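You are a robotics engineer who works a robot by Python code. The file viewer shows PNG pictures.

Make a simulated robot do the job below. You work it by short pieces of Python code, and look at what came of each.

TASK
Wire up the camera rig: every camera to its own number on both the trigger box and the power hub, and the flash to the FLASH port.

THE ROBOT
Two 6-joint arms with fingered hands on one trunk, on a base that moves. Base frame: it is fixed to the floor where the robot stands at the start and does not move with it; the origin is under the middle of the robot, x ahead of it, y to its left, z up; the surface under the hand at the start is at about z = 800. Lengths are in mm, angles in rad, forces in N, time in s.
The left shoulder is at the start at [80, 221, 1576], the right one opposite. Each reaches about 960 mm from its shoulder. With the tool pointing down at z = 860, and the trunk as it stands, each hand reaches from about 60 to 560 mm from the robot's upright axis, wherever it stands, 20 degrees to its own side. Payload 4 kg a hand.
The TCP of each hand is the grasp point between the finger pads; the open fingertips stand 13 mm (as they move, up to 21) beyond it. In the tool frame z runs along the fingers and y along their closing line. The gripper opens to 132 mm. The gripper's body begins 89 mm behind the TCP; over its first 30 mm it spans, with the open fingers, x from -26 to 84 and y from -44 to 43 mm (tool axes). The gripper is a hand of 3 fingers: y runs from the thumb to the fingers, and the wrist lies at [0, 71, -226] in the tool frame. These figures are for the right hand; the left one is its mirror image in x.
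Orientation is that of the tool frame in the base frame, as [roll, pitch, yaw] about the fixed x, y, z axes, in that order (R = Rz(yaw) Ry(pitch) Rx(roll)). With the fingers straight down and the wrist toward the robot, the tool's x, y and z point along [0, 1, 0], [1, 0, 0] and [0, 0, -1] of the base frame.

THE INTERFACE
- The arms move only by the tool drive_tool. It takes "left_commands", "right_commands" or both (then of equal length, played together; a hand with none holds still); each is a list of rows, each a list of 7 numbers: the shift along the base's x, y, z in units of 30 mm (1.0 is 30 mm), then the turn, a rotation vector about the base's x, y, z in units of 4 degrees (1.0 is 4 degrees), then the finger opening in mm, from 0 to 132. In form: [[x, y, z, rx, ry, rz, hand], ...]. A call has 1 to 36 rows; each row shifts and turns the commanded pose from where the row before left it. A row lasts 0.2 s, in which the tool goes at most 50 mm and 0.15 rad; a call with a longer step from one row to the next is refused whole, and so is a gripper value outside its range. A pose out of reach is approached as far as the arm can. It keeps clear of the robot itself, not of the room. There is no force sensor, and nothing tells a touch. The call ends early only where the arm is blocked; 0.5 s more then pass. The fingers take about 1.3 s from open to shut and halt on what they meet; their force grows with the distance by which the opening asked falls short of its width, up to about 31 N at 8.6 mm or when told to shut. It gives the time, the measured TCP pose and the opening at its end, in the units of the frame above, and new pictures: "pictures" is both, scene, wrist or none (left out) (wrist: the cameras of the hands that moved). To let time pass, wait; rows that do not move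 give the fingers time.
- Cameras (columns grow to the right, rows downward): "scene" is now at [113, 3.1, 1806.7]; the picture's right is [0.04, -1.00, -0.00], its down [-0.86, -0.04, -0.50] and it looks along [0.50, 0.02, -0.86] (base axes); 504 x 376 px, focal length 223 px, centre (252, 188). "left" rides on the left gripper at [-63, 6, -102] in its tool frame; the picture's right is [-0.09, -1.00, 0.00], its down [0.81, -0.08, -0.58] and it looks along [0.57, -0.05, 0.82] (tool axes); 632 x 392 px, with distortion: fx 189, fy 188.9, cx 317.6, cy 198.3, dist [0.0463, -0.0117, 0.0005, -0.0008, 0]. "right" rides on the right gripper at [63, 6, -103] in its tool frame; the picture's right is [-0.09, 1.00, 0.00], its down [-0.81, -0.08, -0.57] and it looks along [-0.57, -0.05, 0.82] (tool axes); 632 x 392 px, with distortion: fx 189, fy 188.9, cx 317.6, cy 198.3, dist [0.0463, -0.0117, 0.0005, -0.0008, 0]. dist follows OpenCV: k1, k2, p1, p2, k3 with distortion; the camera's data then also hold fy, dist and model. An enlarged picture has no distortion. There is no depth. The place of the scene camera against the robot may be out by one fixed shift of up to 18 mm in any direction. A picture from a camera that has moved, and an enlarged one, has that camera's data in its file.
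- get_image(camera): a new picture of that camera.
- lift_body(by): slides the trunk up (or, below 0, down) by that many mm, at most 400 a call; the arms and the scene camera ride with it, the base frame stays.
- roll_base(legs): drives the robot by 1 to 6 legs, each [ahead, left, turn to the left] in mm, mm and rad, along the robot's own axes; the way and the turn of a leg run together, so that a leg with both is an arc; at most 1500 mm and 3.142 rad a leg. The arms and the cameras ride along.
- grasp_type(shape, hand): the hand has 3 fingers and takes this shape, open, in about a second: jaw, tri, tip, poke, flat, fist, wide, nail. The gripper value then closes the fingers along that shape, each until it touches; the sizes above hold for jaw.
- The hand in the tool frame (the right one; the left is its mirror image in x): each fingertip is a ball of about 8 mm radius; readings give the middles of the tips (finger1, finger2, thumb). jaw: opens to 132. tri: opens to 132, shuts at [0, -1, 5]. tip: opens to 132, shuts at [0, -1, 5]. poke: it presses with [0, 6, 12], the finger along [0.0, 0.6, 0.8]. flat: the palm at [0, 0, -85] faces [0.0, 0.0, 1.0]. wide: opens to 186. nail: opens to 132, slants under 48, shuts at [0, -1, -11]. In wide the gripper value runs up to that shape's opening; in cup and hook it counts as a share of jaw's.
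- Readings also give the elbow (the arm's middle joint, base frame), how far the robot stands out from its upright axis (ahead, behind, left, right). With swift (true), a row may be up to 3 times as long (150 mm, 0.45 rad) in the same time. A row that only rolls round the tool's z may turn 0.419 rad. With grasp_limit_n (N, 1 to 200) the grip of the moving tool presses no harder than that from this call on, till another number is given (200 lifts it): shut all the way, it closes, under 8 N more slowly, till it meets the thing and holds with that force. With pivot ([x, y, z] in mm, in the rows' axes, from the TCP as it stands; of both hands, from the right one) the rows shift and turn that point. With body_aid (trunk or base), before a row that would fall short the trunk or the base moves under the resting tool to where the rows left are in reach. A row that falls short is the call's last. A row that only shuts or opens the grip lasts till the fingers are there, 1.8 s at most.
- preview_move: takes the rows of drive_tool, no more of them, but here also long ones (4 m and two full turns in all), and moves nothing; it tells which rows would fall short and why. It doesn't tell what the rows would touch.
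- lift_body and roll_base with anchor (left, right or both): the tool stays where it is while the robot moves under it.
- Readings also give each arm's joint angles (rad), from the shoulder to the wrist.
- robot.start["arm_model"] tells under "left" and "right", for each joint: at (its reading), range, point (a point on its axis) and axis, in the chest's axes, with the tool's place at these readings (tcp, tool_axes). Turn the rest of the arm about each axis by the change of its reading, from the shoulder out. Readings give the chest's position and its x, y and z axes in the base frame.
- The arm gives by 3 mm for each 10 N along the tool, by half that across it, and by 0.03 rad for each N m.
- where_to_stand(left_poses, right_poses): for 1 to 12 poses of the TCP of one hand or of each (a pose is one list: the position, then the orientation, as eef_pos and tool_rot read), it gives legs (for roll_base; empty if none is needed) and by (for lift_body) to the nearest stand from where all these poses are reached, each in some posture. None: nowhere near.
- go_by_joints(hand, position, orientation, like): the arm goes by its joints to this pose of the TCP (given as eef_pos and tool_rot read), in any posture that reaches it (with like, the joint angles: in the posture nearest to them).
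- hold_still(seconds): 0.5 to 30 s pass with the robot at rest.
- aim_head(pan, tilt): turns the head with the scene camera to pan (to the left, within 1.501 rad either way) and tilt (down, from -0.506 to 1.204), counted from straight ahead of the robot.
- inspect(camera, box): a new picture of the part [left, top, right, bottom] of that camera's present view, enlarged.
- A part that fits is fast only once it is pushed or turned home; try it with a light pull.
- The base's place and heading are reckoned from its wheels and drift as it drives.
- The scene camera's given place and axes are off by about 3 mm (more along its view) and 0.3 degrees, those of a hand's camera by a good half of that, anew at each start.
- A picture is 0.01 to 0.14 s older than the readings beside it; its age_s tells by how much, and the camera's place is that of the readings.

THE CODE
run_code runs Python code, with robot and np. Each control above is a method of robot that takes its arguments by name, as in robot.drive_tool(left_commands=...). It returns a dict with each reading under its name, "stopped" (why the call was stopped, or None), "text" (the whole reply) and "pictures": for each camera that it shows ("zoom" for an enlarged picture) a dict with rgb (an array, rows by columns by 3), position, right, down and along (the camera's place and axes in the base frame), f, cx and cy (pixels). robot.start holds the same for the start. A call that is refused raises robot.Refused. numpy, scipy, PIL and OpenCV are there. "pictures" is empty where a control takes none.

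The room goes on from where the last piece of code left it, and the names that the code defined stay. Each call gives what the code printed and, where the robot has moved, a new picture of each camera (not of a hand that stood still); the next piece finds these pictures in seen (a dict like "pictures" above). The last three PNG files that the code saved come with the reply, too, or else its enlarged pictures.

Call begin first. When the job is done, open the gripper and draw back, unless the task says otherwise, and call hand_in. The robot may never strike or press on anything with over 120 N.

Request:
begin()

```text
The code runs in /workdir/runs/start0.
time_s: 0.0
left_eef_pos: [631.3, 256.1, 984.0]
left_tool_rot: [-3.141, 0.001, 1.569]
left_finger_gap: 132.0
left_shape: jaw
left_fingertips: [[-12.7, 73.3, 5.1], [11.8, 74.1, 4.5], [-0.3, -75.1, 4.2]]
left_joint angles: [0.058, 0.846, 0.0, 0.408, -0.04, -1.95, -0.059]
left_elbow: [385.2, 238.5, 1354.9]
right_eef_pos: [620.2, -279.6, 985.0]
right_tool_rot: [-3.141, -0.001, 1.571]
right_finger_gap: 132.0
right_shape: jaw
right_fingertips: [[12.1, 74.0, 4.7], [-12.7, 73.8, 5.3], [-0.5, -75.1, 3.8]]
right_joint angles: [0.096, 0.764, 0.0, 0.569, -0.068, -2.026, -0.105]
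right_elbow: [363.6, -248.6, 1332.4]
trunk travel left (down, up): [-828.0, 12.0]
robot x, y, heading: [-3.9, -1.4, -0.004]
stands out: [759.0, 290.0, 297.0, 322.0]
chest position: [7.0, 0.2, 1575.1]
chest axes: [[1.0, 0.0, -0.0038], [0.0, 1.0, 0.0001], [0.0038, -0.0001, 1.0]]
head pan, tilt: [0.042, 1.04]
at 0 s; pictures: scene, right, left
```

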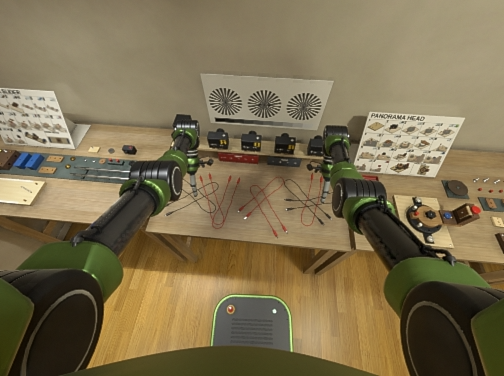

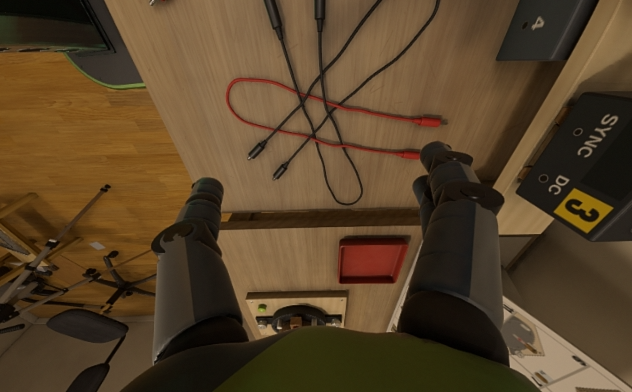

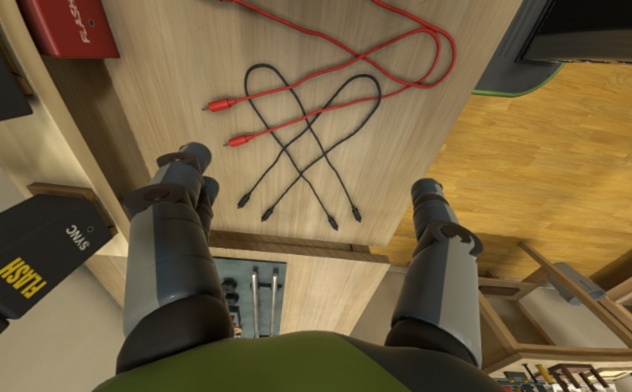

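```python
from PIL import Image
import cv2
print(robot.start.keys())
print(robot.start['arm_model'])
def save(p,name,scale=1):
    im=Image.fromarray(p['rgb'].astype(np.uint8))
    if scale!=1: im=im.resize((int(im.width*scale),int(im.height*scale)),Image.LANCZOS)
    im.save(name)
r=robot.inspect(camera='scene',box=[150,100,360,256])
z=r['pictures']['zoom']; print({k:v for k,v in z.items() if k!='rgb'}, z['rgb'].shape)
save(z,'a.png',2)
r=robot.inspect(camera='scene',box=[190,115,270,175]); save(r['pictures']['zoom'],'b.png',2)
r=robot.inspect(camera='scene',box=[260,115,340,175]); save(r['pictures']['zoom'],'c.png',2)
print(r['text'])
```

```text
dict_keys(['stopped', 'text', 'time_s', 'left_eef_pos', 'left_tool_rot', 'left_finger_gap', 'left_shape', 'left_fingertips', 'left_joint angles', 'left_elbow', 'right_eef_pos', 'right_tool_rot', 'right_finger_gap', 'right_shape', 'right_fingertips', 'right_joint angles', 'right_elbow', 'trunk travel left (down, up)', 'robot x, y, heading', 'stands out', 'chest position', 'chest axes', 'head pan, tilt', 'pictures', 'arm_model'])
{'left': {'at': [0.05742, 0.84666, 0.0, 0.40858, -0.03944, -1.95023, -0.05864], 'range': [[-1.8675, 1.8675], [-1.15192, 2.16421], [0.0, 0.0], [0.03491, 2.56563], [-2.86234, 2.86234], [-2.00713, 2.00713], [-3.00197, 3.00197]], 'point': [[73.6, 220.9, 104.0], [74.0, 220.9, 0.4], [158.4, 225.8, -73.8], [380.3, 238.5, -218.4], [472.7, 243.8, -288.1], [693.7, 256.4, -359.4], [649.0, 256.4, -413.3]], 'axis': [[-0.0038, 0.0001, 1.0], [0.0574, -0.9984, 0.0003], [0.0, 0.0, 0.0], [0.0574, -0.9984, 0.0003], [-0.9503, -0.0545, 0.3066], [0.0452, -0.9983, -0.0373], [0.6382, 0.0001, 0.7699]], 'slides': [False, False, False, False, False, False, False], 'tcp': [624.4, 256.4, -585.4], 'tool_axes': [[-0.0001, 1.0, -0.0001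], [1.0, 0.0001, 0.006], [0.006, -0.0001, -1.0]]}, 'right': {'at': [0.09669, 0.76393, 0.0, 0.56985, -0.06877, -2.02615, -0.10455], 'range': [[-1.8675, 1.8675], [-1.15192, 2.16421], [0.0, 0.0], [0.03491, 2.56563], [-2.86234, 2.86234], [-2.00713, 2.00713], [-3.00197, 3.00197]], 'point': [[73.6, -220.7, 104.1], [74.0, -220.7, 0.4], [151.7, -228.2, -80.5], [360.4, -248.4, -243.0], [457.6, -257.8, -305.2], [682.8, -279.6, -359.0], [638.2, -279.6, -412.9]], 'axis': [[0.0038, -0.0001, -1.0], [-0.0965, -0.9953, -0.0003], [0.0, 0.0, 0.0], [-0.0965, -0.9953, -0.0003], [0.9684, -0.0938, -0.2311], [-0.0804, -0.9945, 0.0666], [-0.638, 0.0, -0.77]], 'slides': [False, False, False, False, False, False, False], 'tcp': [613.6, -279.6, -585.0], 'tool_axes': [[0.0, 1.0, 0.0], [1.0, 0.0, 0.0063], [0.0063, 0.0, -1.0]]}}
{'position': array([ 113. ,    3.1, 1806.7]), 'right': array([ 4.210e-02, -9.991e-01, -2.000e-04]), 'down': array([-0.8641, -0.0363, -0.5021]), 'along': array([ 0.5016,  0.0213, -0.8648]), 'f': 535.7, 'cx': 244.8, 'cy': 212.0, 'age_s': 0.031} (376, 504, 3)
6.27 times; it has an f, cx and cy of its own
at 0 s; pictures: a.png, b.png, c.png
```

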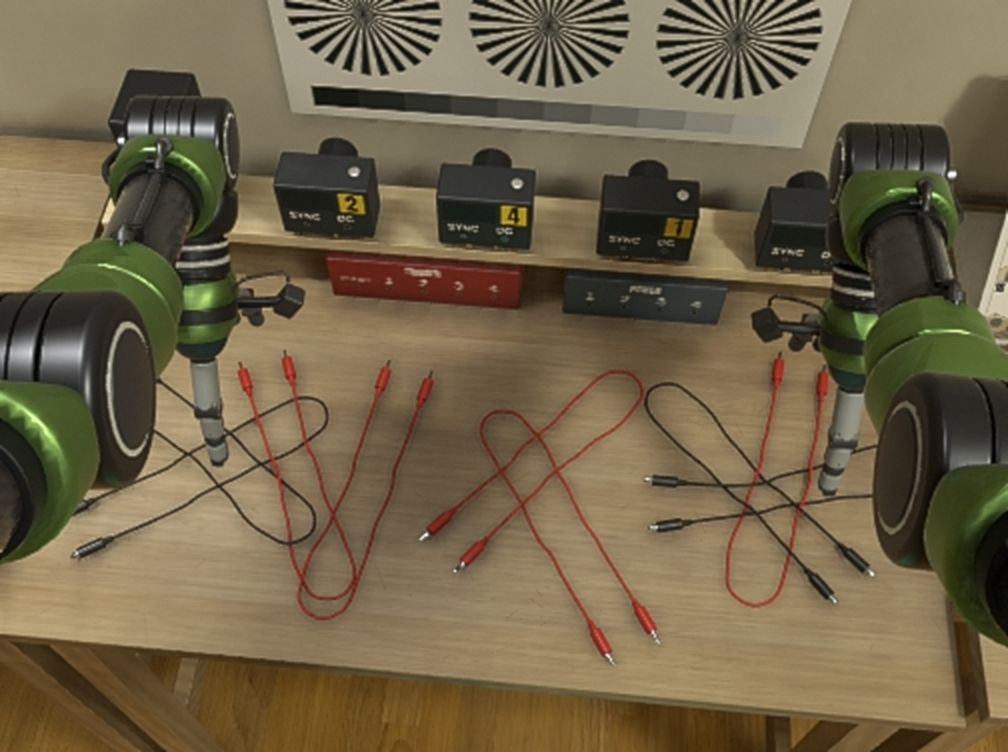

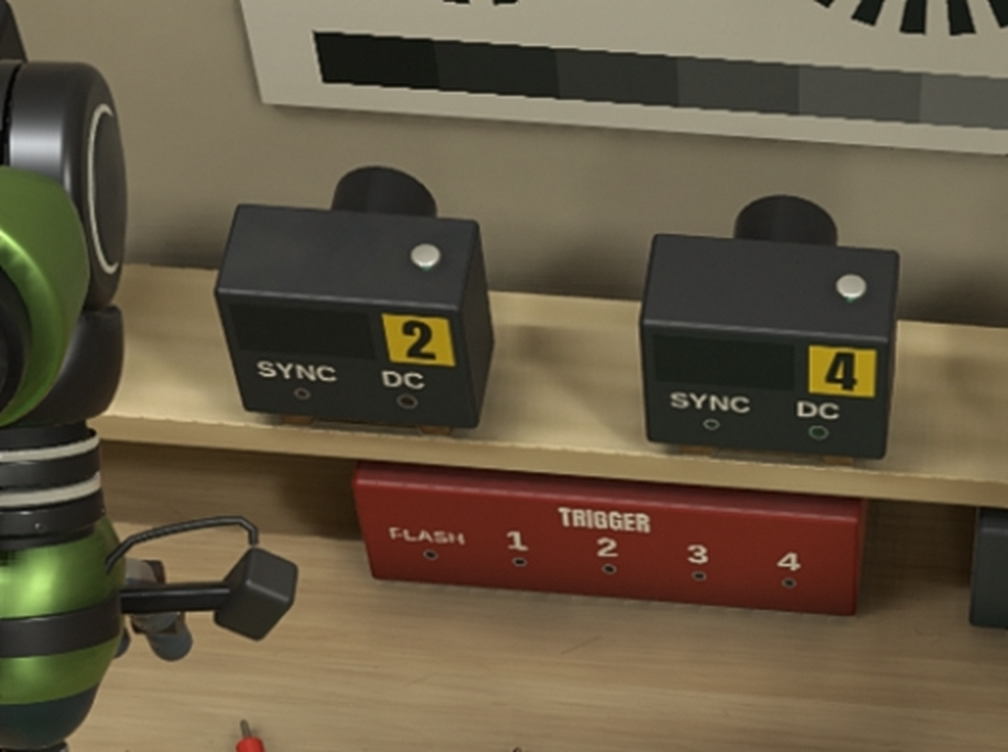

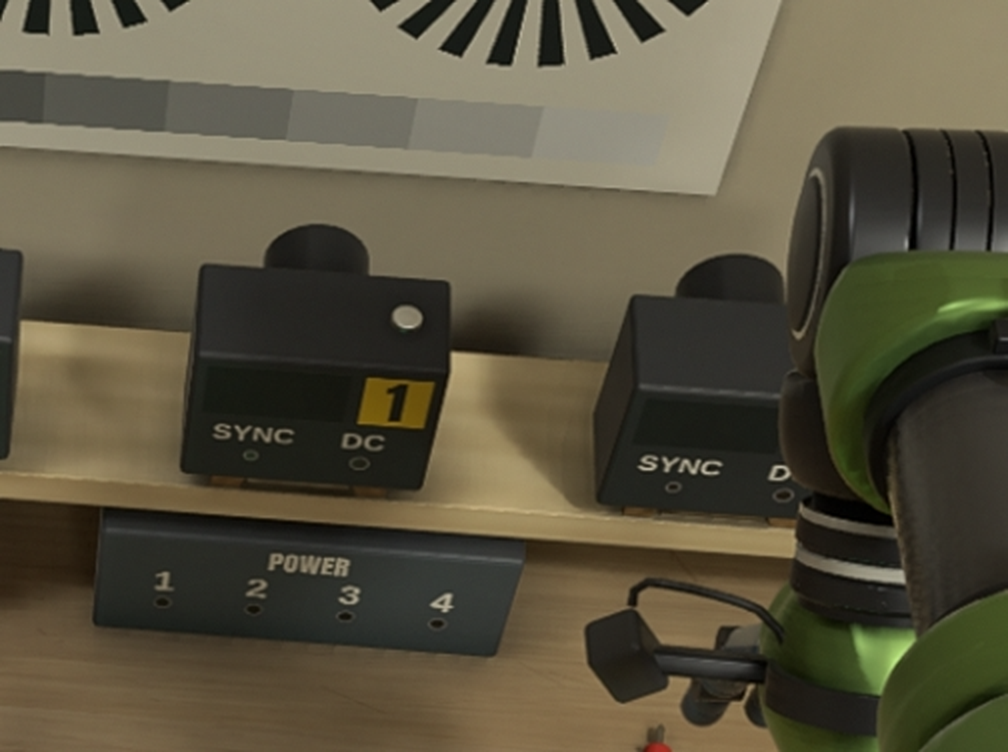

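```python
import time
from scipy.spatial.transform import Rotation as Rot
np.set_printoptions(precision=2,suppress=True,linewidth=160)
def ray(p,u,v):
    if 'dist' in p and p.get('dist') is not None:
        K=np.array([[p['f'],0,p['cx']],[0,p.get('fy',p['f']),p['cy']],[0,0,1.]])
        xy=cv2.undistortPointsIter(np.array([[[u,v]]],float),K,np.array(p['dist'],float),None,None,(3,100,1e-9))[0,0]
    else: xy=((u-p['cx'])/p['f'],(v-p['cy'])/p['f'])
    d=np.array(p['along'])+xy[0]*np.array(p['right'])+xy[1]*np.array(p['down'])
    return np.array(p['position'],float),d/np.linalg.norm(d)
def onz(p,u,v,z):
    o,d=ray(p,u,v); return o+d*(z-o[2])/d[2]
def onx(p,u,v,x):
    o,d=ray(p,u,v); return o+d*(x-o[0])/d[0]
def proj(p,P):
    q=np.array(P,float)-p['position']; c=np.array([q@p['right'],q@p['down'],q@p['along']])
    if p.get('dist') is not None:
        K=np.array([[p['f'],0,p['cx']],[0,p.get('fy',p['f']),p['cy']],[0,0,1.]])
        return cv2.projectPoints(c[None],np.zeros(3),np.zeros(3),K,np.array(p['dist'],float))[0][0,0]
    return np.array([p['cx']+p['f']*c[0]/c[2],p['cy']+p['f']*c[1]/c[2]])
def tri(rays):
    A=np.zeros((3,3));b=np.zeros(3)
    for o,d in rays:
        M=np.eye(3)-np.outer(d,d);A+=M;b+=M@o
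    P=np.linalg.solve(A,b)
    return P,np.array([np.linalg.norm(np.cross(P-o,d)) for o,d in rays])
for k,p in robot.start['pictures'].items(): print(k,{a:b for a,b in p.items() if a!='rgb'})
for n,(u,v) in dict(trigL=(330,294),trigR=(519,307),powL=(564,313),powR=(719,324),edge=(500,675),p1=(245,377),p2=(600,643),p3=(90,548),p4=(855,560)).items():
    print(n,onz(z,u/2,v/2,800))
print(robot.start['text'])
print([a for a in dir(robot) if not a.startswith('_')])
```

```text
scene {'position': array([ 113. ,    3.1, 1806.7]), 'right': array([ 0.04, -1.  , -0.  ]), 'down': array([-0.86, -0.04, -0.5 ]), 'along': array([ 0.5 ,  0.02, -0.86]), 'f': 223.2, 'cx': 252.0, 'cy': 188.0, 'age_s': 0.031}
right {'position': array([ 626.4, -215.9, 1087. ]), 'right': array([ 1.  , -0.09, -0.  ]), 'down': array([-0.07, -0.81,  0.58]), 'along': array([-0.05, -0.57, -0.82]), 'f': 189.0, 'cx': 317.6, 'cy': 198.3, 'fy': 188.9, 'dist': array([ 0.05, -0.01,  0.  , -0.  ,  0.  ]), 'model': 'radial', 'age_s': 0.041}
left {'position': array([ 636. ,  193.2, 1087.4]), 'right': array([-1.  , -0.09,  0.  ]), 'down': array([-0.07,  0.81,  0.58]), 'along': array([-0.05,  0.57, -0.82]), 'f': 189.0, 'cx': 317.6, 'cy': 198.3, 'fy': 188.9, 'dist': array([ 0.05, -0.01,  0.  , -0.  ,  0.  ]), 'model': 'radial', 'age_s': 0.036}
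trigL [864.63 221.68 800.  ]
trigR [855.14   0.43 800.  ]
powL [848.77 -51.79 800.  ]
powR [ 840.68 -229.79  800.  ]
edge [419.97   6.27 800.  ]
p1 [746.   302.92 800.  ]
p2 [455.67 -89.58 800.  ]
p3 [533.96 428.25 800.  ]
p4 [ 553.44 -348.2   800.  ]
time_s: 0.0
left_eef_pos: [631.3, 256.1, 984.0]
left_tool_rot: [-3.141, 0.001, 1.569]
left_finger_gap: 132.0
left_shape: jaw
left_fingertips: [[-12.7, 73.3, 5.1], [11.8, 74.1, 4.5], [-0.3, -75.1, 4.2]]
left_joint angles: [0.058, 0.846, 0.0, 0.408, -0.04, -1.95, -0.059]
left_elbow: [385.2, 238.5, 1354.9]
right_eef_pos: [620.2, -279.6, 985.0]
right_tool_rot: [-3.141, -0.001, 1.571]
right_finger_gap: 132.0
right_shape: jaw
right_fingertips: [[12.1, 74.0, 4.7], [-12.7, 73.8, 5.3], [-0.5, -75.1, 3.8]]
right_joint angles: [0.096, 0.764, 0.0, 0.569, -0.068, -2.026, -0.105]
right_elbow: [363.6, -248.6, 1332.4]
trunk travel left (down, up): [-828.0, 12.0]
robot x, y, heading: [-3.9, -1.4, -0.004]
stands out: [759.0, 290.0, 297.0, 322.0]
chest position: [7.0, 0.2, 1575.1]
chest axes: [[1.0, 0.0, -0.0038], [0.0, 1.0, 0.0001], [0.0038, -0.0001, 1.0]]
head pan, tilt: [0.042, 1.04]
['Refused', 'start']
at 0 s; pictures: none, as the robot has not moved
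```

```python
from scipy.optimize import least_squares
AM=robot.start['arm_model']
S={'r':robot.start}
def upd(r):
    if 'left_eef_pos' in r: S['r']=r
    return r
def RM(rpy): return Rot.from_euler('xyz',rpy).as_matrix()
def RPY(R): return Rot.from_matrix(R).as_euler('xyz')
def pose(h,r=None):
    r=r or S['r']; return np.array(r[h+'_eef_pos'],float),RM(r[h+'_tool_rot'])
def chest(r=None):
    r=r or S['r']; return np.array(r['chest position'],float),np.array(r['chest axes'],float).T
IDX=[0,1,3,4,5,6]
def fk(h,q,ch=None,pts=False):
    m=AM[h]; T=np.eye(4); P=[]
    for i in range(7):
        a=np.array(m['axis'][i],float); p=np.array(m['point'][i],float)
        P.append((T@np.r_[p,1])[:3])
        if i==2: continue
        R=Rot.from_rotvec(a/np.linalg.norm(a)*(q[i]-m['at'][i])).as_matrix()
        A=np.eye(4);A[:3,:3]=R;A[:3,3]=p-R@p;T=T@A
    cp,cR=ch or chest()
    p=cp+cR@(T@np.r_[m['tcp'],1])[:3]; R=cR@T[:3,:3]@np.array(m['tool_axes']).T
    if pts: return p,R,[cp+cR@x for x in P]
    return p,R
def ik(h,p,R,ch=None,q0=None,n=1,seed=0):
    m=AM[h]; lo=np.array([m['range'][i][0] for i in IDX]);hi=np.array([m['range'][i][1] for i in IDX])
    rng=np.random.default_rng(seed); out=[]
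    def full(x): q=np.zeros(7);q[IDX]=x;return q
    def f(x):
        a,b=fk(h,full(x),ch); return np.r_[a-p,300*Rot.from_matrix(b@R.T).as_rotvec()]
    for k in range(n):
        x0=np.array(q0 if q0 is not None else S['r'][h+'_joint angles'])[IDX] if k==0 else rng.uniform(lo,hi)
        s=least_squares(f,np.clip(x0,lo+1e-4,hi-1e-4),bounds=(lo,hi),max_nfev=60)
        e=np.linalg.norm(s.fun); q=full(s.x)
        if n==1: return q,e
        if e<1 and not any(np.abs(q-o).max()<0.05 for o in out): out.append(q)
    return out
for h in ['left','right']:
    print(fk(h,S['r'][h+'_joint angles'],pts=True),pose(h))
def Rdown(xdir_deg):
    # tool z down, tool x at the given heading
    a=np.radians(xdir_deg); x=np.array([np.cos(a),np.sin(a),0]); zz=np.array([0,0,-1.]); return np.c_[x,np.cross(zz,x),zz]
def Ry(d): return Rot.from_euler('y',d,degrees=True).as_matrix()
def Rx(d): return Rot.from_euler('x',d,degrees=True).as_matrix()
def Rz(d): return Rot.from_euler('z',d,degrees=True).as_matrix()
t=time.time()
for cx,cz in [(7,1575),(150,1450),(150,1350),(250,1400)]:
  ch=(np.array([cx,0,cz]),np.eye(3))
  for tilt in [0,30]:
    for P in ([820,-100,820],[820,150,820]):
        print(cx,cz,tilt,P,ik('right',np.array(P,float),Ry(-tilt)@Rdown(180),ch,n=6))
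print(time.time()-t)
```

```text
(array([628.6 , 257.04, 986.84]), array([[-0.,  1.,  0.],
       [ 1.,  0.,  0.],
       [ 0.,  0., -1.]]), [array([  81.  ,  221.09, 1678.84]), array([  81.  ,  221.1 , 1575.24]), array([ 165.07,  226.05, 1500.67]), array([ 386.31,  238.89, 1355.08]), array([ 478.36,  244.25, 1284.91]), array([ 698.99,  256.98, 1212.5 ]), array([ 654.03,  256.99, 1158.82])]) (array([631.3, 256.1, 984. ]), array([[ 0.,  1., -0.],
       [ 1., -0., -0.],
       [-0., -0., -1.]]))
(array([ 618.22, -278.73,  987.55]), array([[-0.,  1.,  0.],
       [ 1.,  0.,  0.],
       [ 0.,  0., -1.]]), [array([  81.  , -220.51, 1678.9 ]), array([  81. , -220.5, 1575.2]), array([ 158.4 , -227.94, 1494.01]), array([ 366.51, -247.98, 1330.73]), array([ 463.43, -257.3 , 1268.08]), array([ 688.4 , -278.94, 1213.25]), array([ 643.57, -278.91, 1159.54])]) (array([ 620.2, -279.6,  985. ]), array([[-0.,  1., -0.],
       [ 1.,  0.,  0.],
       [ 0., -0., -1.]]))
7 1575 0 [820, -100, 820] []
7 1575 0 [820, 150, 820] []
7 1575 30 [820, -100, 820] []
7 1575 30 [820, 150, 820] []
150 1450 0 [820, -100, 820] []
150 1450 0 [820, 150, 820] []
150 1450 30 [820, -100, 820] [array([-0.38,  0.44,  0.  ,  0.91, -0.87, -1.31, -0.77]), array([-0.38,  0.44,  0.  ,  0.91,  2.27,  1.31,  2.37])]
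150 1450 30 [820, 150, 820] []
150 1350 0 [820, -100, 820] [array([-0.31,  0.76,  0.  ,  0.74, -0.67, -1.72, -1.29]), array([-0.31,  0.76,  0.  ,  0.74,  2.48,  1.72,  1.86])]
150 1350 0 [820, 150, 820] []
150 1350 30 [820, -100, 820] [array([-0.38,  0.38,  0.  ,  1.29, -0.83, -1.52, -1.02]), array([-0.38,  0.38,  0.  ,  1.29,  2.31,  1.52,  2.12])]
150 1350 30 [820, 150, 820] []
250 1400 0 [820, -100, 820] [array([-0.37,  0.42,  0.  ,  1.17, -0.67, -1.83, -1.3 ]), array([-0.37,  0.42,  0.  ,  1.17,  2.47,  1.83,  1.84])]
250 1400 0 [820, 150, 820] []
250 1400 30 [820, -100, 820] [array([-0.46,  0.12,  0.  ,  1.5 , -0.84, -1.56, -0.93]), array([-0.46,  0.12,  0.  ,  1.5 ,  2.3 ,  1.56,  2.21])]
250 1400 30 [820, 150, 820] [array([-0.86,  0.65,  0.  ,  0.7 , -0.79, -1.66, -0.46]), array([-0.86,  0.65,  0.  ,  0.69,  2.35,  1.66,  2.68])]
12.18346118927002
at 0 s; pictures: none, as the robot has not moved
```

```python
G={'left':132,'right':132}
def rows_to(p0,R0,p1,R1,g0,g1,n):
    dp=(p1-p0)/n/30; dr=np.degrees(Rot.from_matrix(R1@R0.T).as_rotvec())/n/4
    return [[*map(float,dp),*map(float,dr),float(g1)] for i in range(n)]
def nrows(p0,R0,p1,R1,v,w):
    return max(1,int(np.ceil(np.linalg.norm(p1-p0)/v)),int(np.ceil(np.linalg.norm(Rot.from_matrix(R1@R0.T).as_rotvec())/w)))
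def brief(r):
    s='t=%.1f stop=%s'%(r['time_s'],r['stopped'])
    for h in ['left','right']:
        s+=' | %s %s rpy%s gap %.1f'%(h[0],np.array(r[h+'_eef_pos']),np.round(np.degrees(r[h+'_tool_rot']),1),r[h+'_finger_gap'])
    return s
def drive(quiet=False,**k):
    r=upd(robot.drive_tool(**k))
    if r['stopped']: print('STOPPED',r['stopped'],r['text'][:300])
    if not quiet: print(brief(r))
    return r
def move(h,p=None,R=None,g=None,v=30,w=0.11,quiet=False,**kw):
    p0,R0=pose(h); p=p0 if p is None else np.array(p,float); R=R0 if R is None else R
    if g is not None: G[h]=g
    n=nrows(p0,R0,p,R,v,w); rows=rows_to(p0,R0,p,R,G[h],G[h],n)
    while rows:
        r=drive(quiet=quiet or len(rows)>36,**{h+'_commands':rows[:36]},**kw); rows=rows[36:]
        if r['stopped']: break
    return r
def move2(pl,Rl,pr,Rr,v=30,w=0.11,**kw):
    a,A=pose('left');b,B=pose('right')
    pl=a if pl is None else np.array(pl,float); pr=b if pr is None else np.array(pr,float)
    Rl=A if Rl is None else Rl; Rr=B if Rr is None else Rr
    n=max(nrows(a,A,pl,Rl,v,w),nrows(b,B,pr,Rr,v,w))
    return drive(left_commands=rows_to(a,A,pl,Rl,0,G['left'],n),right_commands=rows_to(b,B,pr,Rr,0,G['right'],n),**kw)
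r=move2([450,500,1150],None,[450,-500,1150],None)
print(r['text'])
r=upd(robot.lift_body(by=-100)); print(brief(r))
r=upd(robot.aim_head(pan=0,tilt=0.95))
def zoom(cam,box,name=None,scale=2):
    p=robot.inspect(camera=cam,box=[int(round(b)) for b in box])['pictures']['zoom']
    if name: save(p,name,scale)
    return p
Z0=zoom('scene',[110,120,390,330],'a.png')
```

```text
t=1.0 stop=None | l [626.3 262.6 989.5] rpy[-179.9    0.1   89.9] gap 132.0 | r [ 621.  -281.9  985.6] rpy[-179.9   -0.1   90. ] gap 132.0
time_s: 1.0
left_eef_pos: [626.3, 262.6, 989.5]
left_tool_rot: [-3.139, 0.001, 1.569]
left_finger_gap: 132.0
left_shape: jaw
left_fingertips: [[-12.7, 73.3, 5.1], [11.8, 74.1, 4.5], [-0.3, -75.1, 4.2]]
left_joint angles: [0.07, 0.782, 0.0, 0.55, -0.051, -2.028, -0.075]
left_elbow: [373.1, 241.3, 1336.0]
left hand out of reach, approached as far as the arm can: row 1 (row 1: joint 5 at its end (1 is at the shoulder); short by 19.0 mm and 0.0 rad)
right_eef_pos: [621.0, -281.9, 985.6]
right_tool_rot: [-3.139, -0.001, 1.571]
right_finger_gap: 132.0
right_shape: jaw
right_fingertips: [[12.1, 74.0, 4.7], [-12.7, 73.8, 5.3], [-0.5, -75.1, 3.8]]
right_joint angles: [0.099, 0.766, 0.0, 0.567, -0.072, -2.026, -0.108]
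right_elbow: [368.6, -248.9, 1333.3]
right hand out of reach, approached as far as the arm can: row 1 (row 1: joint 5 at its end (1 is at the shoulder); short by 26.0 mm and 0.0 rad)
left joints allow a turn about the tool's z of: [2.967, -2.967]
right joints allow a turn about the tool's z of: [3.142, -2.793]
trunk travel left (down, up): [-828.0, 12.0]
robot x, y, heading: [-3.9, -1.4, -0.004]
stands out: [755.0, 290.0, 305.0, 325.0]
chest position: [7.3, 0.1, 1575.1]
chest axes: [[1.0, 0.0, -0.004], [0.0, 1.0, 0.0002], [0.004, -0.0002, 1.0]]
head pan, tilt: [0.042, 1.04]
t=3.0 stop=None | l [626.2 264.7 890.3] rpy[-180.     0.1   89.9] gap 132.0 | r [ 619.6 -281.4  887.8] rpy[-180.    -0.1   90. ] gap 132.0
at 4 s; pictures: scene, right, left, a.png
```

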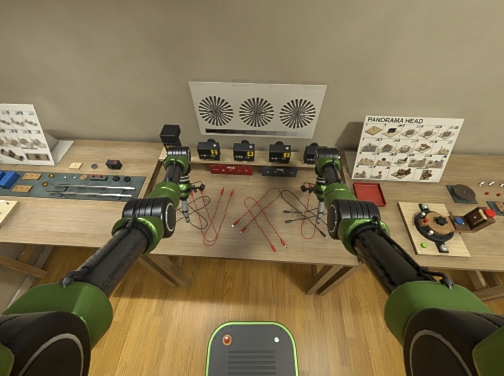

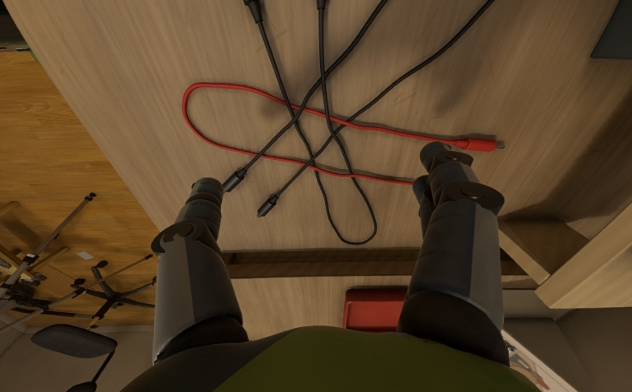

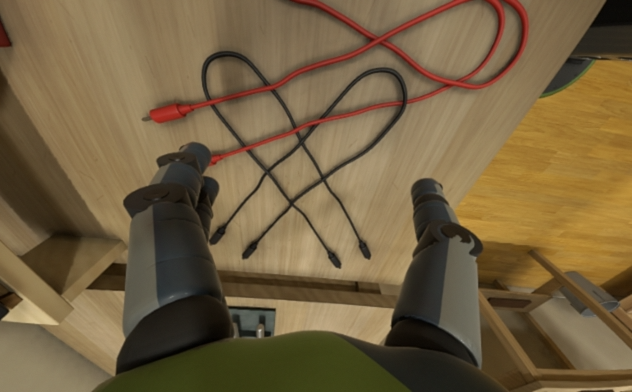

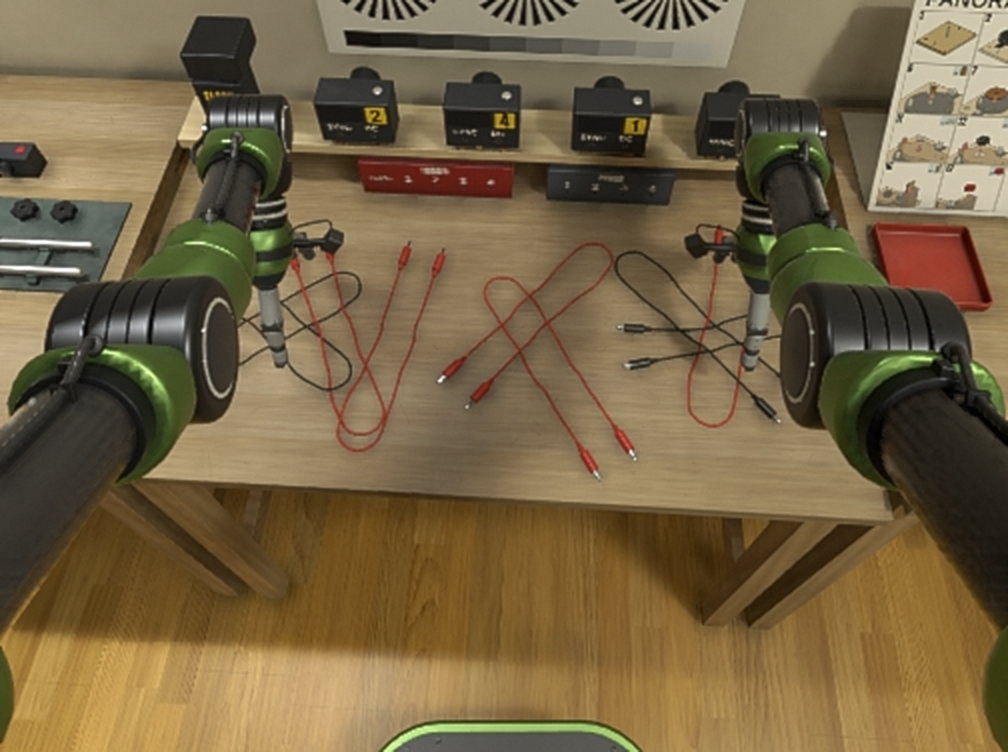

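```python
class Short(Exception): pass
def drive(quiet=False,ok=False,**k):
    r=upd(robot.drive_tool(**k))
    bad=[l for l in r['text'].split('\n') if 'out of reach' in l or 'short' in l or 'blocked' in l]
    if not quiet or bad or r['stopped']: print(brief(r))
    if r['stopped'] or bad:
        print('STOP',r['stopped'],bad)
        if not ok: raise Short()
    return r
def rod(a,t):
    K=np.array([[0,-a[2],a[1]],[a[2],0,-a[0]],[-a[1],a[0],0]]); return np.eye(3)+np.sin(t)*K+(1-np.cos(t))*K@K
AX={h:np.array([np.array(a)/max(np.linalg.norm(a),1e-9) for a in AM[h]['axis']]) for h in AM}
PT={h:np.array(AM[h]['point'],float) for h in AM}
def fkj(h,q,ch):
    R=ch[1].copy();t=ch[0].copy();P=[];A=[]
    for i in IDX:
        P.append(R@PT[h][i]+t);A.append(R@AX[h][i])
        Ri=rod(AX[h][i],q[i]-AM[h]['at'][i]); t=t+R@(PT[h][i]-Ri@PT[h][i]); R=R@Ri
    p=R@np.array(AM[h]['tcp'])+t; P=np.array(P);A=np.array(A)
    return p,R@np.array(AM[h]['tool_axes']).T,np.r_[np.cross(A,p-P).T,300*A.T],P
def ik(h,p,R,ch=None,q0=None):
    ch=ch or chest(); q=np.array(q0 if q0 is not None else S['r'][h+'_joint angles'],float)
    rg=np.array(AM[h]['range'])
    for it in range(40):
        a,B,J,P=fkj(h,q,ch); e=np.r_[p-a,300*Rot.from_matrix(R@B.T).as_rotvec()]
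        if np.linalg.norm(e)<0.05: break
        d=np.linalg.solve(J.T@J+25*np.eye(6),J.T@e); m=np.abs(d).max()
        if m>0.3:d*=0.3/m
        q[IDX]+=d; q[3]=max(q[3],0.0)
    marg=np.minimum(q-rg[:,0],rg[:,1]-q)[IDX].min()
    return q,np.linalg.norm(e),marg
def check(h,wps,ch=None,q0=None,start=None,verbose=False):
    p0,R0=start or pose(h); q=np.array(q0 if q0 is not None else S['r'][h+'_joint angles'],float); worst=9;we=0;minw=9
    for p1,R1 in wps:
        p1=np.array(p1,float); n=nrows(p0,R0,p1,R1,30,0.12); rv=Rot.from_matrix(R1@R0.T).as_rotvec()
        for i in range(1,n+1):
            q,e,m=ik(h,p0+(p1-p0)*i/n,Rot.from_rotvec(rv*i/n).as_matrix()@R0,ch,q); worst=min(worst,m);we=max(we,e);minw=min(minw,abs(q[5]))
        if verbose: print(p1,q,round(e,1),round(m,2))
        p0,R0=p1,R1
    return dict(q=q,marg=round(worst,3),err=round(we,1),minw=round(minw,2))
print(check('right',[([640,-281,930],Ry(-15)@Rdown(120)),([680,-200,980],Ry(-30)@Rdown(180))],verbose=True))
print(check('left',[([640,264,930],Ry(-15)@Rdown(60)),([680,200,980],Ry(-30)@Rdown(0))],verbose=True))
```

```text
[ 640. -281.  930.] [ 0.04  0.51  0.    1.15 -0.38 -1.99 -0.62] 0.0 0.01
[ 680. -200.  980.] [-0.19  0.32  0.    1.48 -0.78 -1.48 -1.25] 0.0 0.53
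{'q': array([-0.19,  0.32,  0.  ,  1.48, -0.78, -1.48, -1.25]), 'marg': np.float64(-0.051), 'err': np.float64(0.0), 'minw': np.float64(1.48)}
[640. 264. 930.] [ 0.02  0.51  0.    1.16 -0.37 -2.   -0.59] 0.0 0.0
[680. 200. 980.] [-0.18  0.32  0.    1.49 -0.78 -1.47 -1.25] 0.0 0.53
{'q': array([-0.18,  0.32,  0.  ,  1.49, -0.78, -1.47, -1.25]), 'marg': np.float64(-0.051), 'err': np.float64(0.0), 'minw': np.float64(1.47)}
at 4 s; pictures: none, as the robot has not moved
```

```python
r=move2([635,264,935],Ry(-15)@Rdown(90),[635,-281,935],Ry(-15)@Rdown(90))
r=move2([660,264,990],Ry(-25)@Rdown(45),[660,-281,990],Ry(-25)@Rdown(135))
r=move2([680,200,990],Ry(-20)@Rdown(0),[680,-200,990],Ry(-20)@Rdown(180))
print(r['text'])
```

```text
t=4.5 stop=None | l [626.5 264.6 890. ] rpy[-179.9    0.1   89.9] gap 132.0 | r [ 619.9 -281.3  887.5] rpy[-180.    -0.1   90. ] gap 132.0
STOP None ['left hand out of reach, approached as far as the arm can: row 1 (row 1: joint 5 at its end (1 is at the shoulder); short by 14.0 mm and 0.087 rad)', 'right hand out of reach, approached as far as the arm can: row 1 (row 1: joint 5 at its end (1 is at the shoulder); short by 16.0 mm and 0.087 rad)']
Traceback (most recent call last):
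  File "code6", line 2, in <module>
    r=move2([635,264,935],Ry(-15)@Rdown(90),[635,-281,935],Ry(-15)@Rdown(90))
  File "code4", line 31, in move2
    return drive(left_commands=rows_to(a,A,pl,Rl,0,G['left'],n),right_commands=rows_to(b,B,pr,Rr,0,G['right'],n),**kw)
  File "code5", line 9, in drive
    if not ok: raise Short()
               ^^^^^^^^^^^^^
Short
at 4 s; pictures: scene
```

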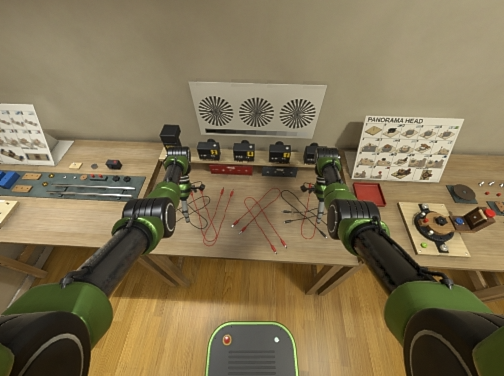

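```python
wl=[([680,264,895],Ry(-15)@Rdown(90)),([690,264,990],Ry(-28)@Rdown(45)),([680,200,990],Ry(-20)@Rdown(0))]
wr=[([675,-281,893],Ry(-15)@Rdown(90)),([690,-281,990],Ry(-28)@Rdown(135)),([680,-200,990],Ry(-20)@Rdown(180))]
print(check('left',wl,verbose=True),check('right',wr,verbose=True))
for a,b in zip(wl,wr): r=move2(a[0],a[1],b[0],b[1])
print(r['text'])
```

```text
[680. 264. 895.] [ 0.07  0.74  0.    0.67 -0.03 -1.84 -0.07] 0.0 0.17
[690. 264. 990.] [-0.01  0.48  0.    1.34 -0.49 -1.85 -0.79] 0.0 0.16
[680. 200. 990.] [-0.17  0.43  0.    1.4  -0.75 -1.61 -1.39] 0.0 0.4
[ 675. -281.  893.] [ 0.1   0.72  0.    0.69 -0.04 -1.85 -0.1 ] 0.0 0.16
[ 690. -281.  990.] [ 0.02  0.48  0.    1.34 -0.49 -1.83 -0.81] 0.0 0.17
[ 680. -200.  990.] [-0.17  0.43  0.    1.4  -0.75 -1.61 -1.39] 0.0 0.39
{'q': array([-0.17,  0.43,  0.  ,  1.4 , -0.75, -1.61, -1.39]), 'marg': np.float64(0.065), 'err': np.float64(0.0), 'minw': np.float64(1.61)} {'q': array([-0.17,  0.43,  0.  ,  1.4 , -0.75, -1.61, -1.39]), 'marg': np.float64(0.047), 'err': np.float64(0.0), 'minw': np.float64(1.61)}
t=6.4 stop=None | l [678.1 263.8 897.6] rpy[164.8   0.   90.1] gap 132.0 | r [ 674.4 -281.1  892.4] rpy[164.7   0.   90. ] gap 132.0
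t=8.6 stop=None | l [690.8 263.6 989. ] rpy[159.6 -19.2  48.4] gap 132.0 | r [ 689.9 -280.3  991.2] rpy[159.6  19.4 131.6] gap 132.0
t=11.5 stop=None | l [679.5 198.2 991.7] rpy[179.9 -20.1  -0.1] gap 132.0 | r [ 681.5 -200.8  989.7] rpy[179.7  19.7 179.9] gap 132.0
time_s: 11.5
left_eef_pos: [679.5, 198.2, 991.7]
left_tool_rot: [3.139, -0.351, -0.002]
left_finger_gap: 132.0
left_shape: jaw
left_fingertips: [[-12.7, 73.3, 5.1], [11.8, 74.1, 4.5], [-0.3, -75.1, 4.2]]
left_joint angles: [-0.176, 0.417, 0.0, 1.429, -0.745, -1.623, -1.395]
left_elbow: [263.8, 192.1, 1146.5]
right_eef_pos: [681.5, -200.8, 989.7]
right_tool_rot: [3.136, 0.344, 3.14]
right_finger_gap: 132.0
right_shape: jaw
right_fingertips: [[12.1, 74.0, 4.7], [-12.7, 73.8, 5.3], [-0.5, -75.1, 3.8]]
right_joint angles: [-0.169, 0.424, 0.0, 1.415, -0.742, -1.618, -1.396]
right_elbow: [267.8, -187.4, 1150.1]
left joints allow a turn about the tool's z of: [1.396, -0.698]
right joints allow a turn about the tool's z of: [0.698, -1.396]
trunk travel left (down, up): [-728.0, 112.0]
robot x, y, heading: [-3.9, -1.4, -0.004]
stands out: [705.0, 290.0, 304.0, 304.0]
chest position: [5.9, 0.6, 1474.8]
chest axes: [[1.0, 0.0, -0.0031], [0.0, 1.0, 0.0], [0.0031, 0.0, 1.0]]
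head pan, tilt: [0.002, 0.948]
at 11 s; pictures: scene, right, left
```

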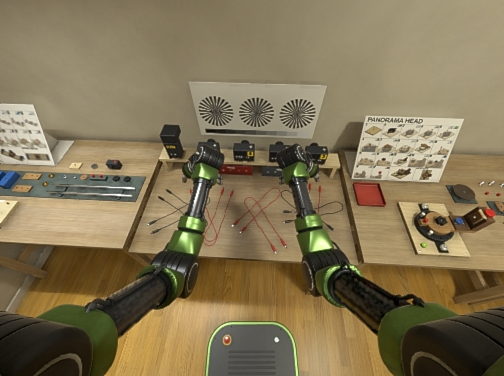

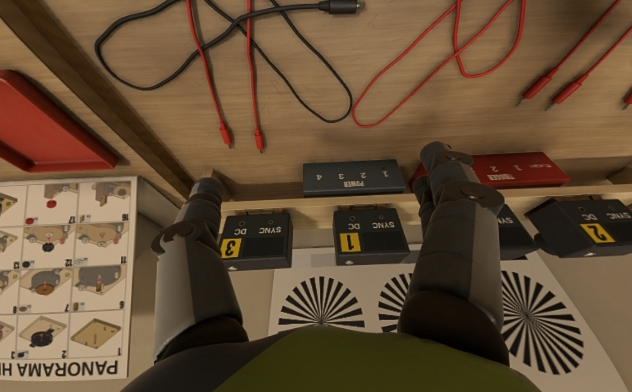

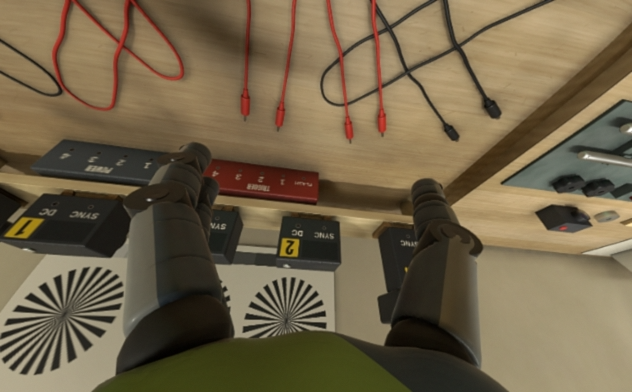

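```python
def camnow(cam): return robot.get_image(camera=cam)['pictures'][cam]
def virt(p,C,f,W,H,up=(0,0,1)):
    """re-project picture p to an upright virtual camera that looks at point C"""
    o=np.array(p['position'],float); a=np.array(C,float)-o; a/=np.linalg.norm(a)
    rt=np.cross(a,up); rt/=np.linalg.norm(rt); dn=np.cross(a,rt)
    v=dict(position=o,along=a,right=rt,down=dn,f=f,cx=W/2,cy=H/2)
    u,w=np.meshgrid(np.arange(W)+.5,np.arange(H)+.5)
    D=a+((u-W/2)/f)[...,None]*rt+((w-H/2)/f)[...,None]*dn
    v['rgb'],v['ok']=sample(p,o+D*100); return v
def projN(p,P):
    q=P-p['position']; zc=q@p['along']; zc=np.where(zc>1e-6,zc,1e-6); x=(q@p['right'])/zc; y=(q@p['down'])/zc
    if p.get('dist') is not None:
        k1,k2,p1,p2,k3=p['dist']; r2=np.minimum(x*x+y*y,5); s=1+k1*r2+k2*r2*r2+k3*r2**3
        x,y=x*s+2*p1*x*y+p2*(r2+2*x*x),y*s+p1*(r2+2*y*y)+2*p2*x*y
    return p['cx']+p['f']*x,p['cy']+p.get('fy',p['f'])*y
def sample(p,P):
    u,v=projN(p,P); H,W=p['rgb'].shape[:2]
    im=cv2.remap(p['rgb'].astype(np.uint8),(u-.5).astype(np.float32),(v-.5).astype(np.float32),cv2.INTER_CUBIC,borderMode=cv2.BORDER_REPLICATE)
    ok=(u>=0)&(u<=W)&(v>=0)&(v<=H); im[~ok]=0
    return im,ok
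def tiles(cam,P,mag=6,full=None):
    """enlarged pictures that cover the 3D points P"""
    full=full or camnow(cam); H,W=full['rgb'].shape[:2]; u,v=projN(full,P.reshape(-1,3))
    k=(u>=0)&(u<=W)&(v>=0)&(v<=H); u=u[k];v=v[k]
    tw,th=W/mag,H/mag; out=[]
    if len(u)==0: return out,full
    nx=max(1,int(np.ceil((np.ptp(u)-tw*.1)/(tw*.8))));ny=max(1,int(np.ceil((np.ptp(v)-th*.1)/(th*.8))))
    cu=(u.min()+u.max())/2+(np.arange(nx)-(nx-1)/2)*tw*.8; cv=(v.min()+v.max())/2+(np.arange(ny)-(ny-1)/2)*th*.8
    for a in cu:
        for b in cv:
            if not np.any((abs(u-a)<tw*.5)&(abs(v-b)<th*.5)): continue
            l=np.clip(a-tw/2,0,W-tw);t=np.clip(b-th/2,0,H-th)
            out.append(zoom(cam,[l,t,l+tw,t+th]))
    return out,full
def compose(ts,full,P):
    im,ok=sample(full,P); best=np.full(P.shape[:2],-1.)
    for t in ts:
        a,k=sample(t,P); u,v=projN(t,P); H,W=t['rgb'].shape[:2]; s=np.minimum(np.minimum(u,W-u),np.minimum(v,H-v)); k&=s>best
        im[k]=a[k]; best[k]=s[k]
    return im
def look(cam,C,width,name=None,W=1000,H=750,mag=None,up=(0,0,1),gain=1.0):
    full=camnow(cam); o=np.array(full['position']); d=np.linalg.norm(np.array(C)-o); f=W*d/width
    v=virt(full,C,f,W,H,up); u,w=np.meshgrid(np.arange(W)+.5,np.arange(H)+.5)
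    P=o+100*(v['along']+((u-W/2)/f)[...,None]*v['right']+((w-H/2)/f)[...,None]*v['down'])
    mag=mag or float(np.clip(f/full['f'],1.5,6))
    ts,_=tiles(cam,P[::25,::25],mag,full); v['rgb']=compose(ts,full,P); v['n']=len(ts)
    if gain!=1: v['rgb']=(255*(v['rgb']/255.)**(1/gain)).astype(np.uint8)
    if name: save(v,name)
    return v
def ortho(cam,x0,x1,y0,y1,zz,s,name=None,mag=6,grid=50):
    # picture: up = +x, left = +y ; s px per mm
    W=int((y1-y0)*s);H=int((x1-x0)*s); u,w=np.meshgrid(np.arange(W)+.5,np.arange(H)+.5)
    P=np.stack([x1-w/s,y1-u/s,np.full(u.shape,float(zz))],-1)
    ts,full=tiles(cam,P[::10,::10],mag); im=compose(ts,full,P); raw=im.copy()
    if grid:
        for x in np.arange(np.ceil(x0/grid)*grid,x1,grid):
            w_=int((x1-x)*s); cv2.line(im,(0,w_),(10,w_),(0,0,255),1); cv2.putText(im,'%d'%x,(12,w_+4),0,0.4,(0,0,255),1)
            for y in np.arange(np.ceil(y0/grid)*grid,y1,grid): cv2.drawMarker(im,(int((y1-y)*s),w_),(0,0,255),cv2.MARKER_CROSS,5,1)
        for y in np.arange(np.ceil(y0/grid)*grid,y1,grid):
            u_=int((y1-y)*s); cv2.putText(im,'%d'%y,(u_-12,H-5),0,0.4,(0,0,255),1)
    if name: Image.fromarray(im).save(name)
    return dict(rgb=raw,x1=x1,y1=y1,s=s,z=zz,cam=np.array(full['position']),n=len(ts))
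t=time.time()
V1=look('right',[860,-180,860],420,'a.png',W=1400,H=700,gain=1.4)
V2=look('left',[860,220,860],420,'b.png',W=1400,H=700,gain=1.4)
print(time.time()-t,V1['n'],V2['n'])
wl=[([620,520,1000],Ry(-20)@Rdown(0))];wr=[([620,-520,1000],Ry(-20)@Rdown(180))]
print(check('left',wl,verbose=True),check('right',wr,verbose=True))
r=move2(*wl[0],*wr[0])
M0=ortho('scene',400,960,-520,520,804,1.5,'c.png')
print(time.time()-t,M0['n'])
```

```text
25.953733444213867 9 9
[ 620.  520. 1000.] [ 0.46  0.39  0.    1.49 -0.5  -1.29 -1.91] 0.0 0.71
[ 620. -520. 1000.] [ 0.46  0.39  0.    1.49 -0.5  -1.29 -1.91] 0.0 0.72
{'q': array([ 0.46,  0.39,  0.  ,  1.49, -0.5 , -1.29, -1.91]), 'marg': np.float64(0.41), 'err': np.float64(0.0), 'minw': np.float64(1.29)} {'q': array([ 0.46,  0.39,  0.  ,  1.49, -0.5 , -1.29, -1.91]), 'marg': np.float64(0.415), 'err': np.float64(0.0), 'minw': np.float64(1.29)}
t=14.4 stop=None | l [619.7 521.4 999.4] rpy[179.7 -19.9   0.4] gap 132.0 | r [ 618.7 -520.3  998. ] rpy[-179.9   20.3 -179.9] gap 132.0
37.39629554748535 8
at 14 s; pictures: scene, right, left, a.png, b.png, c.png
```

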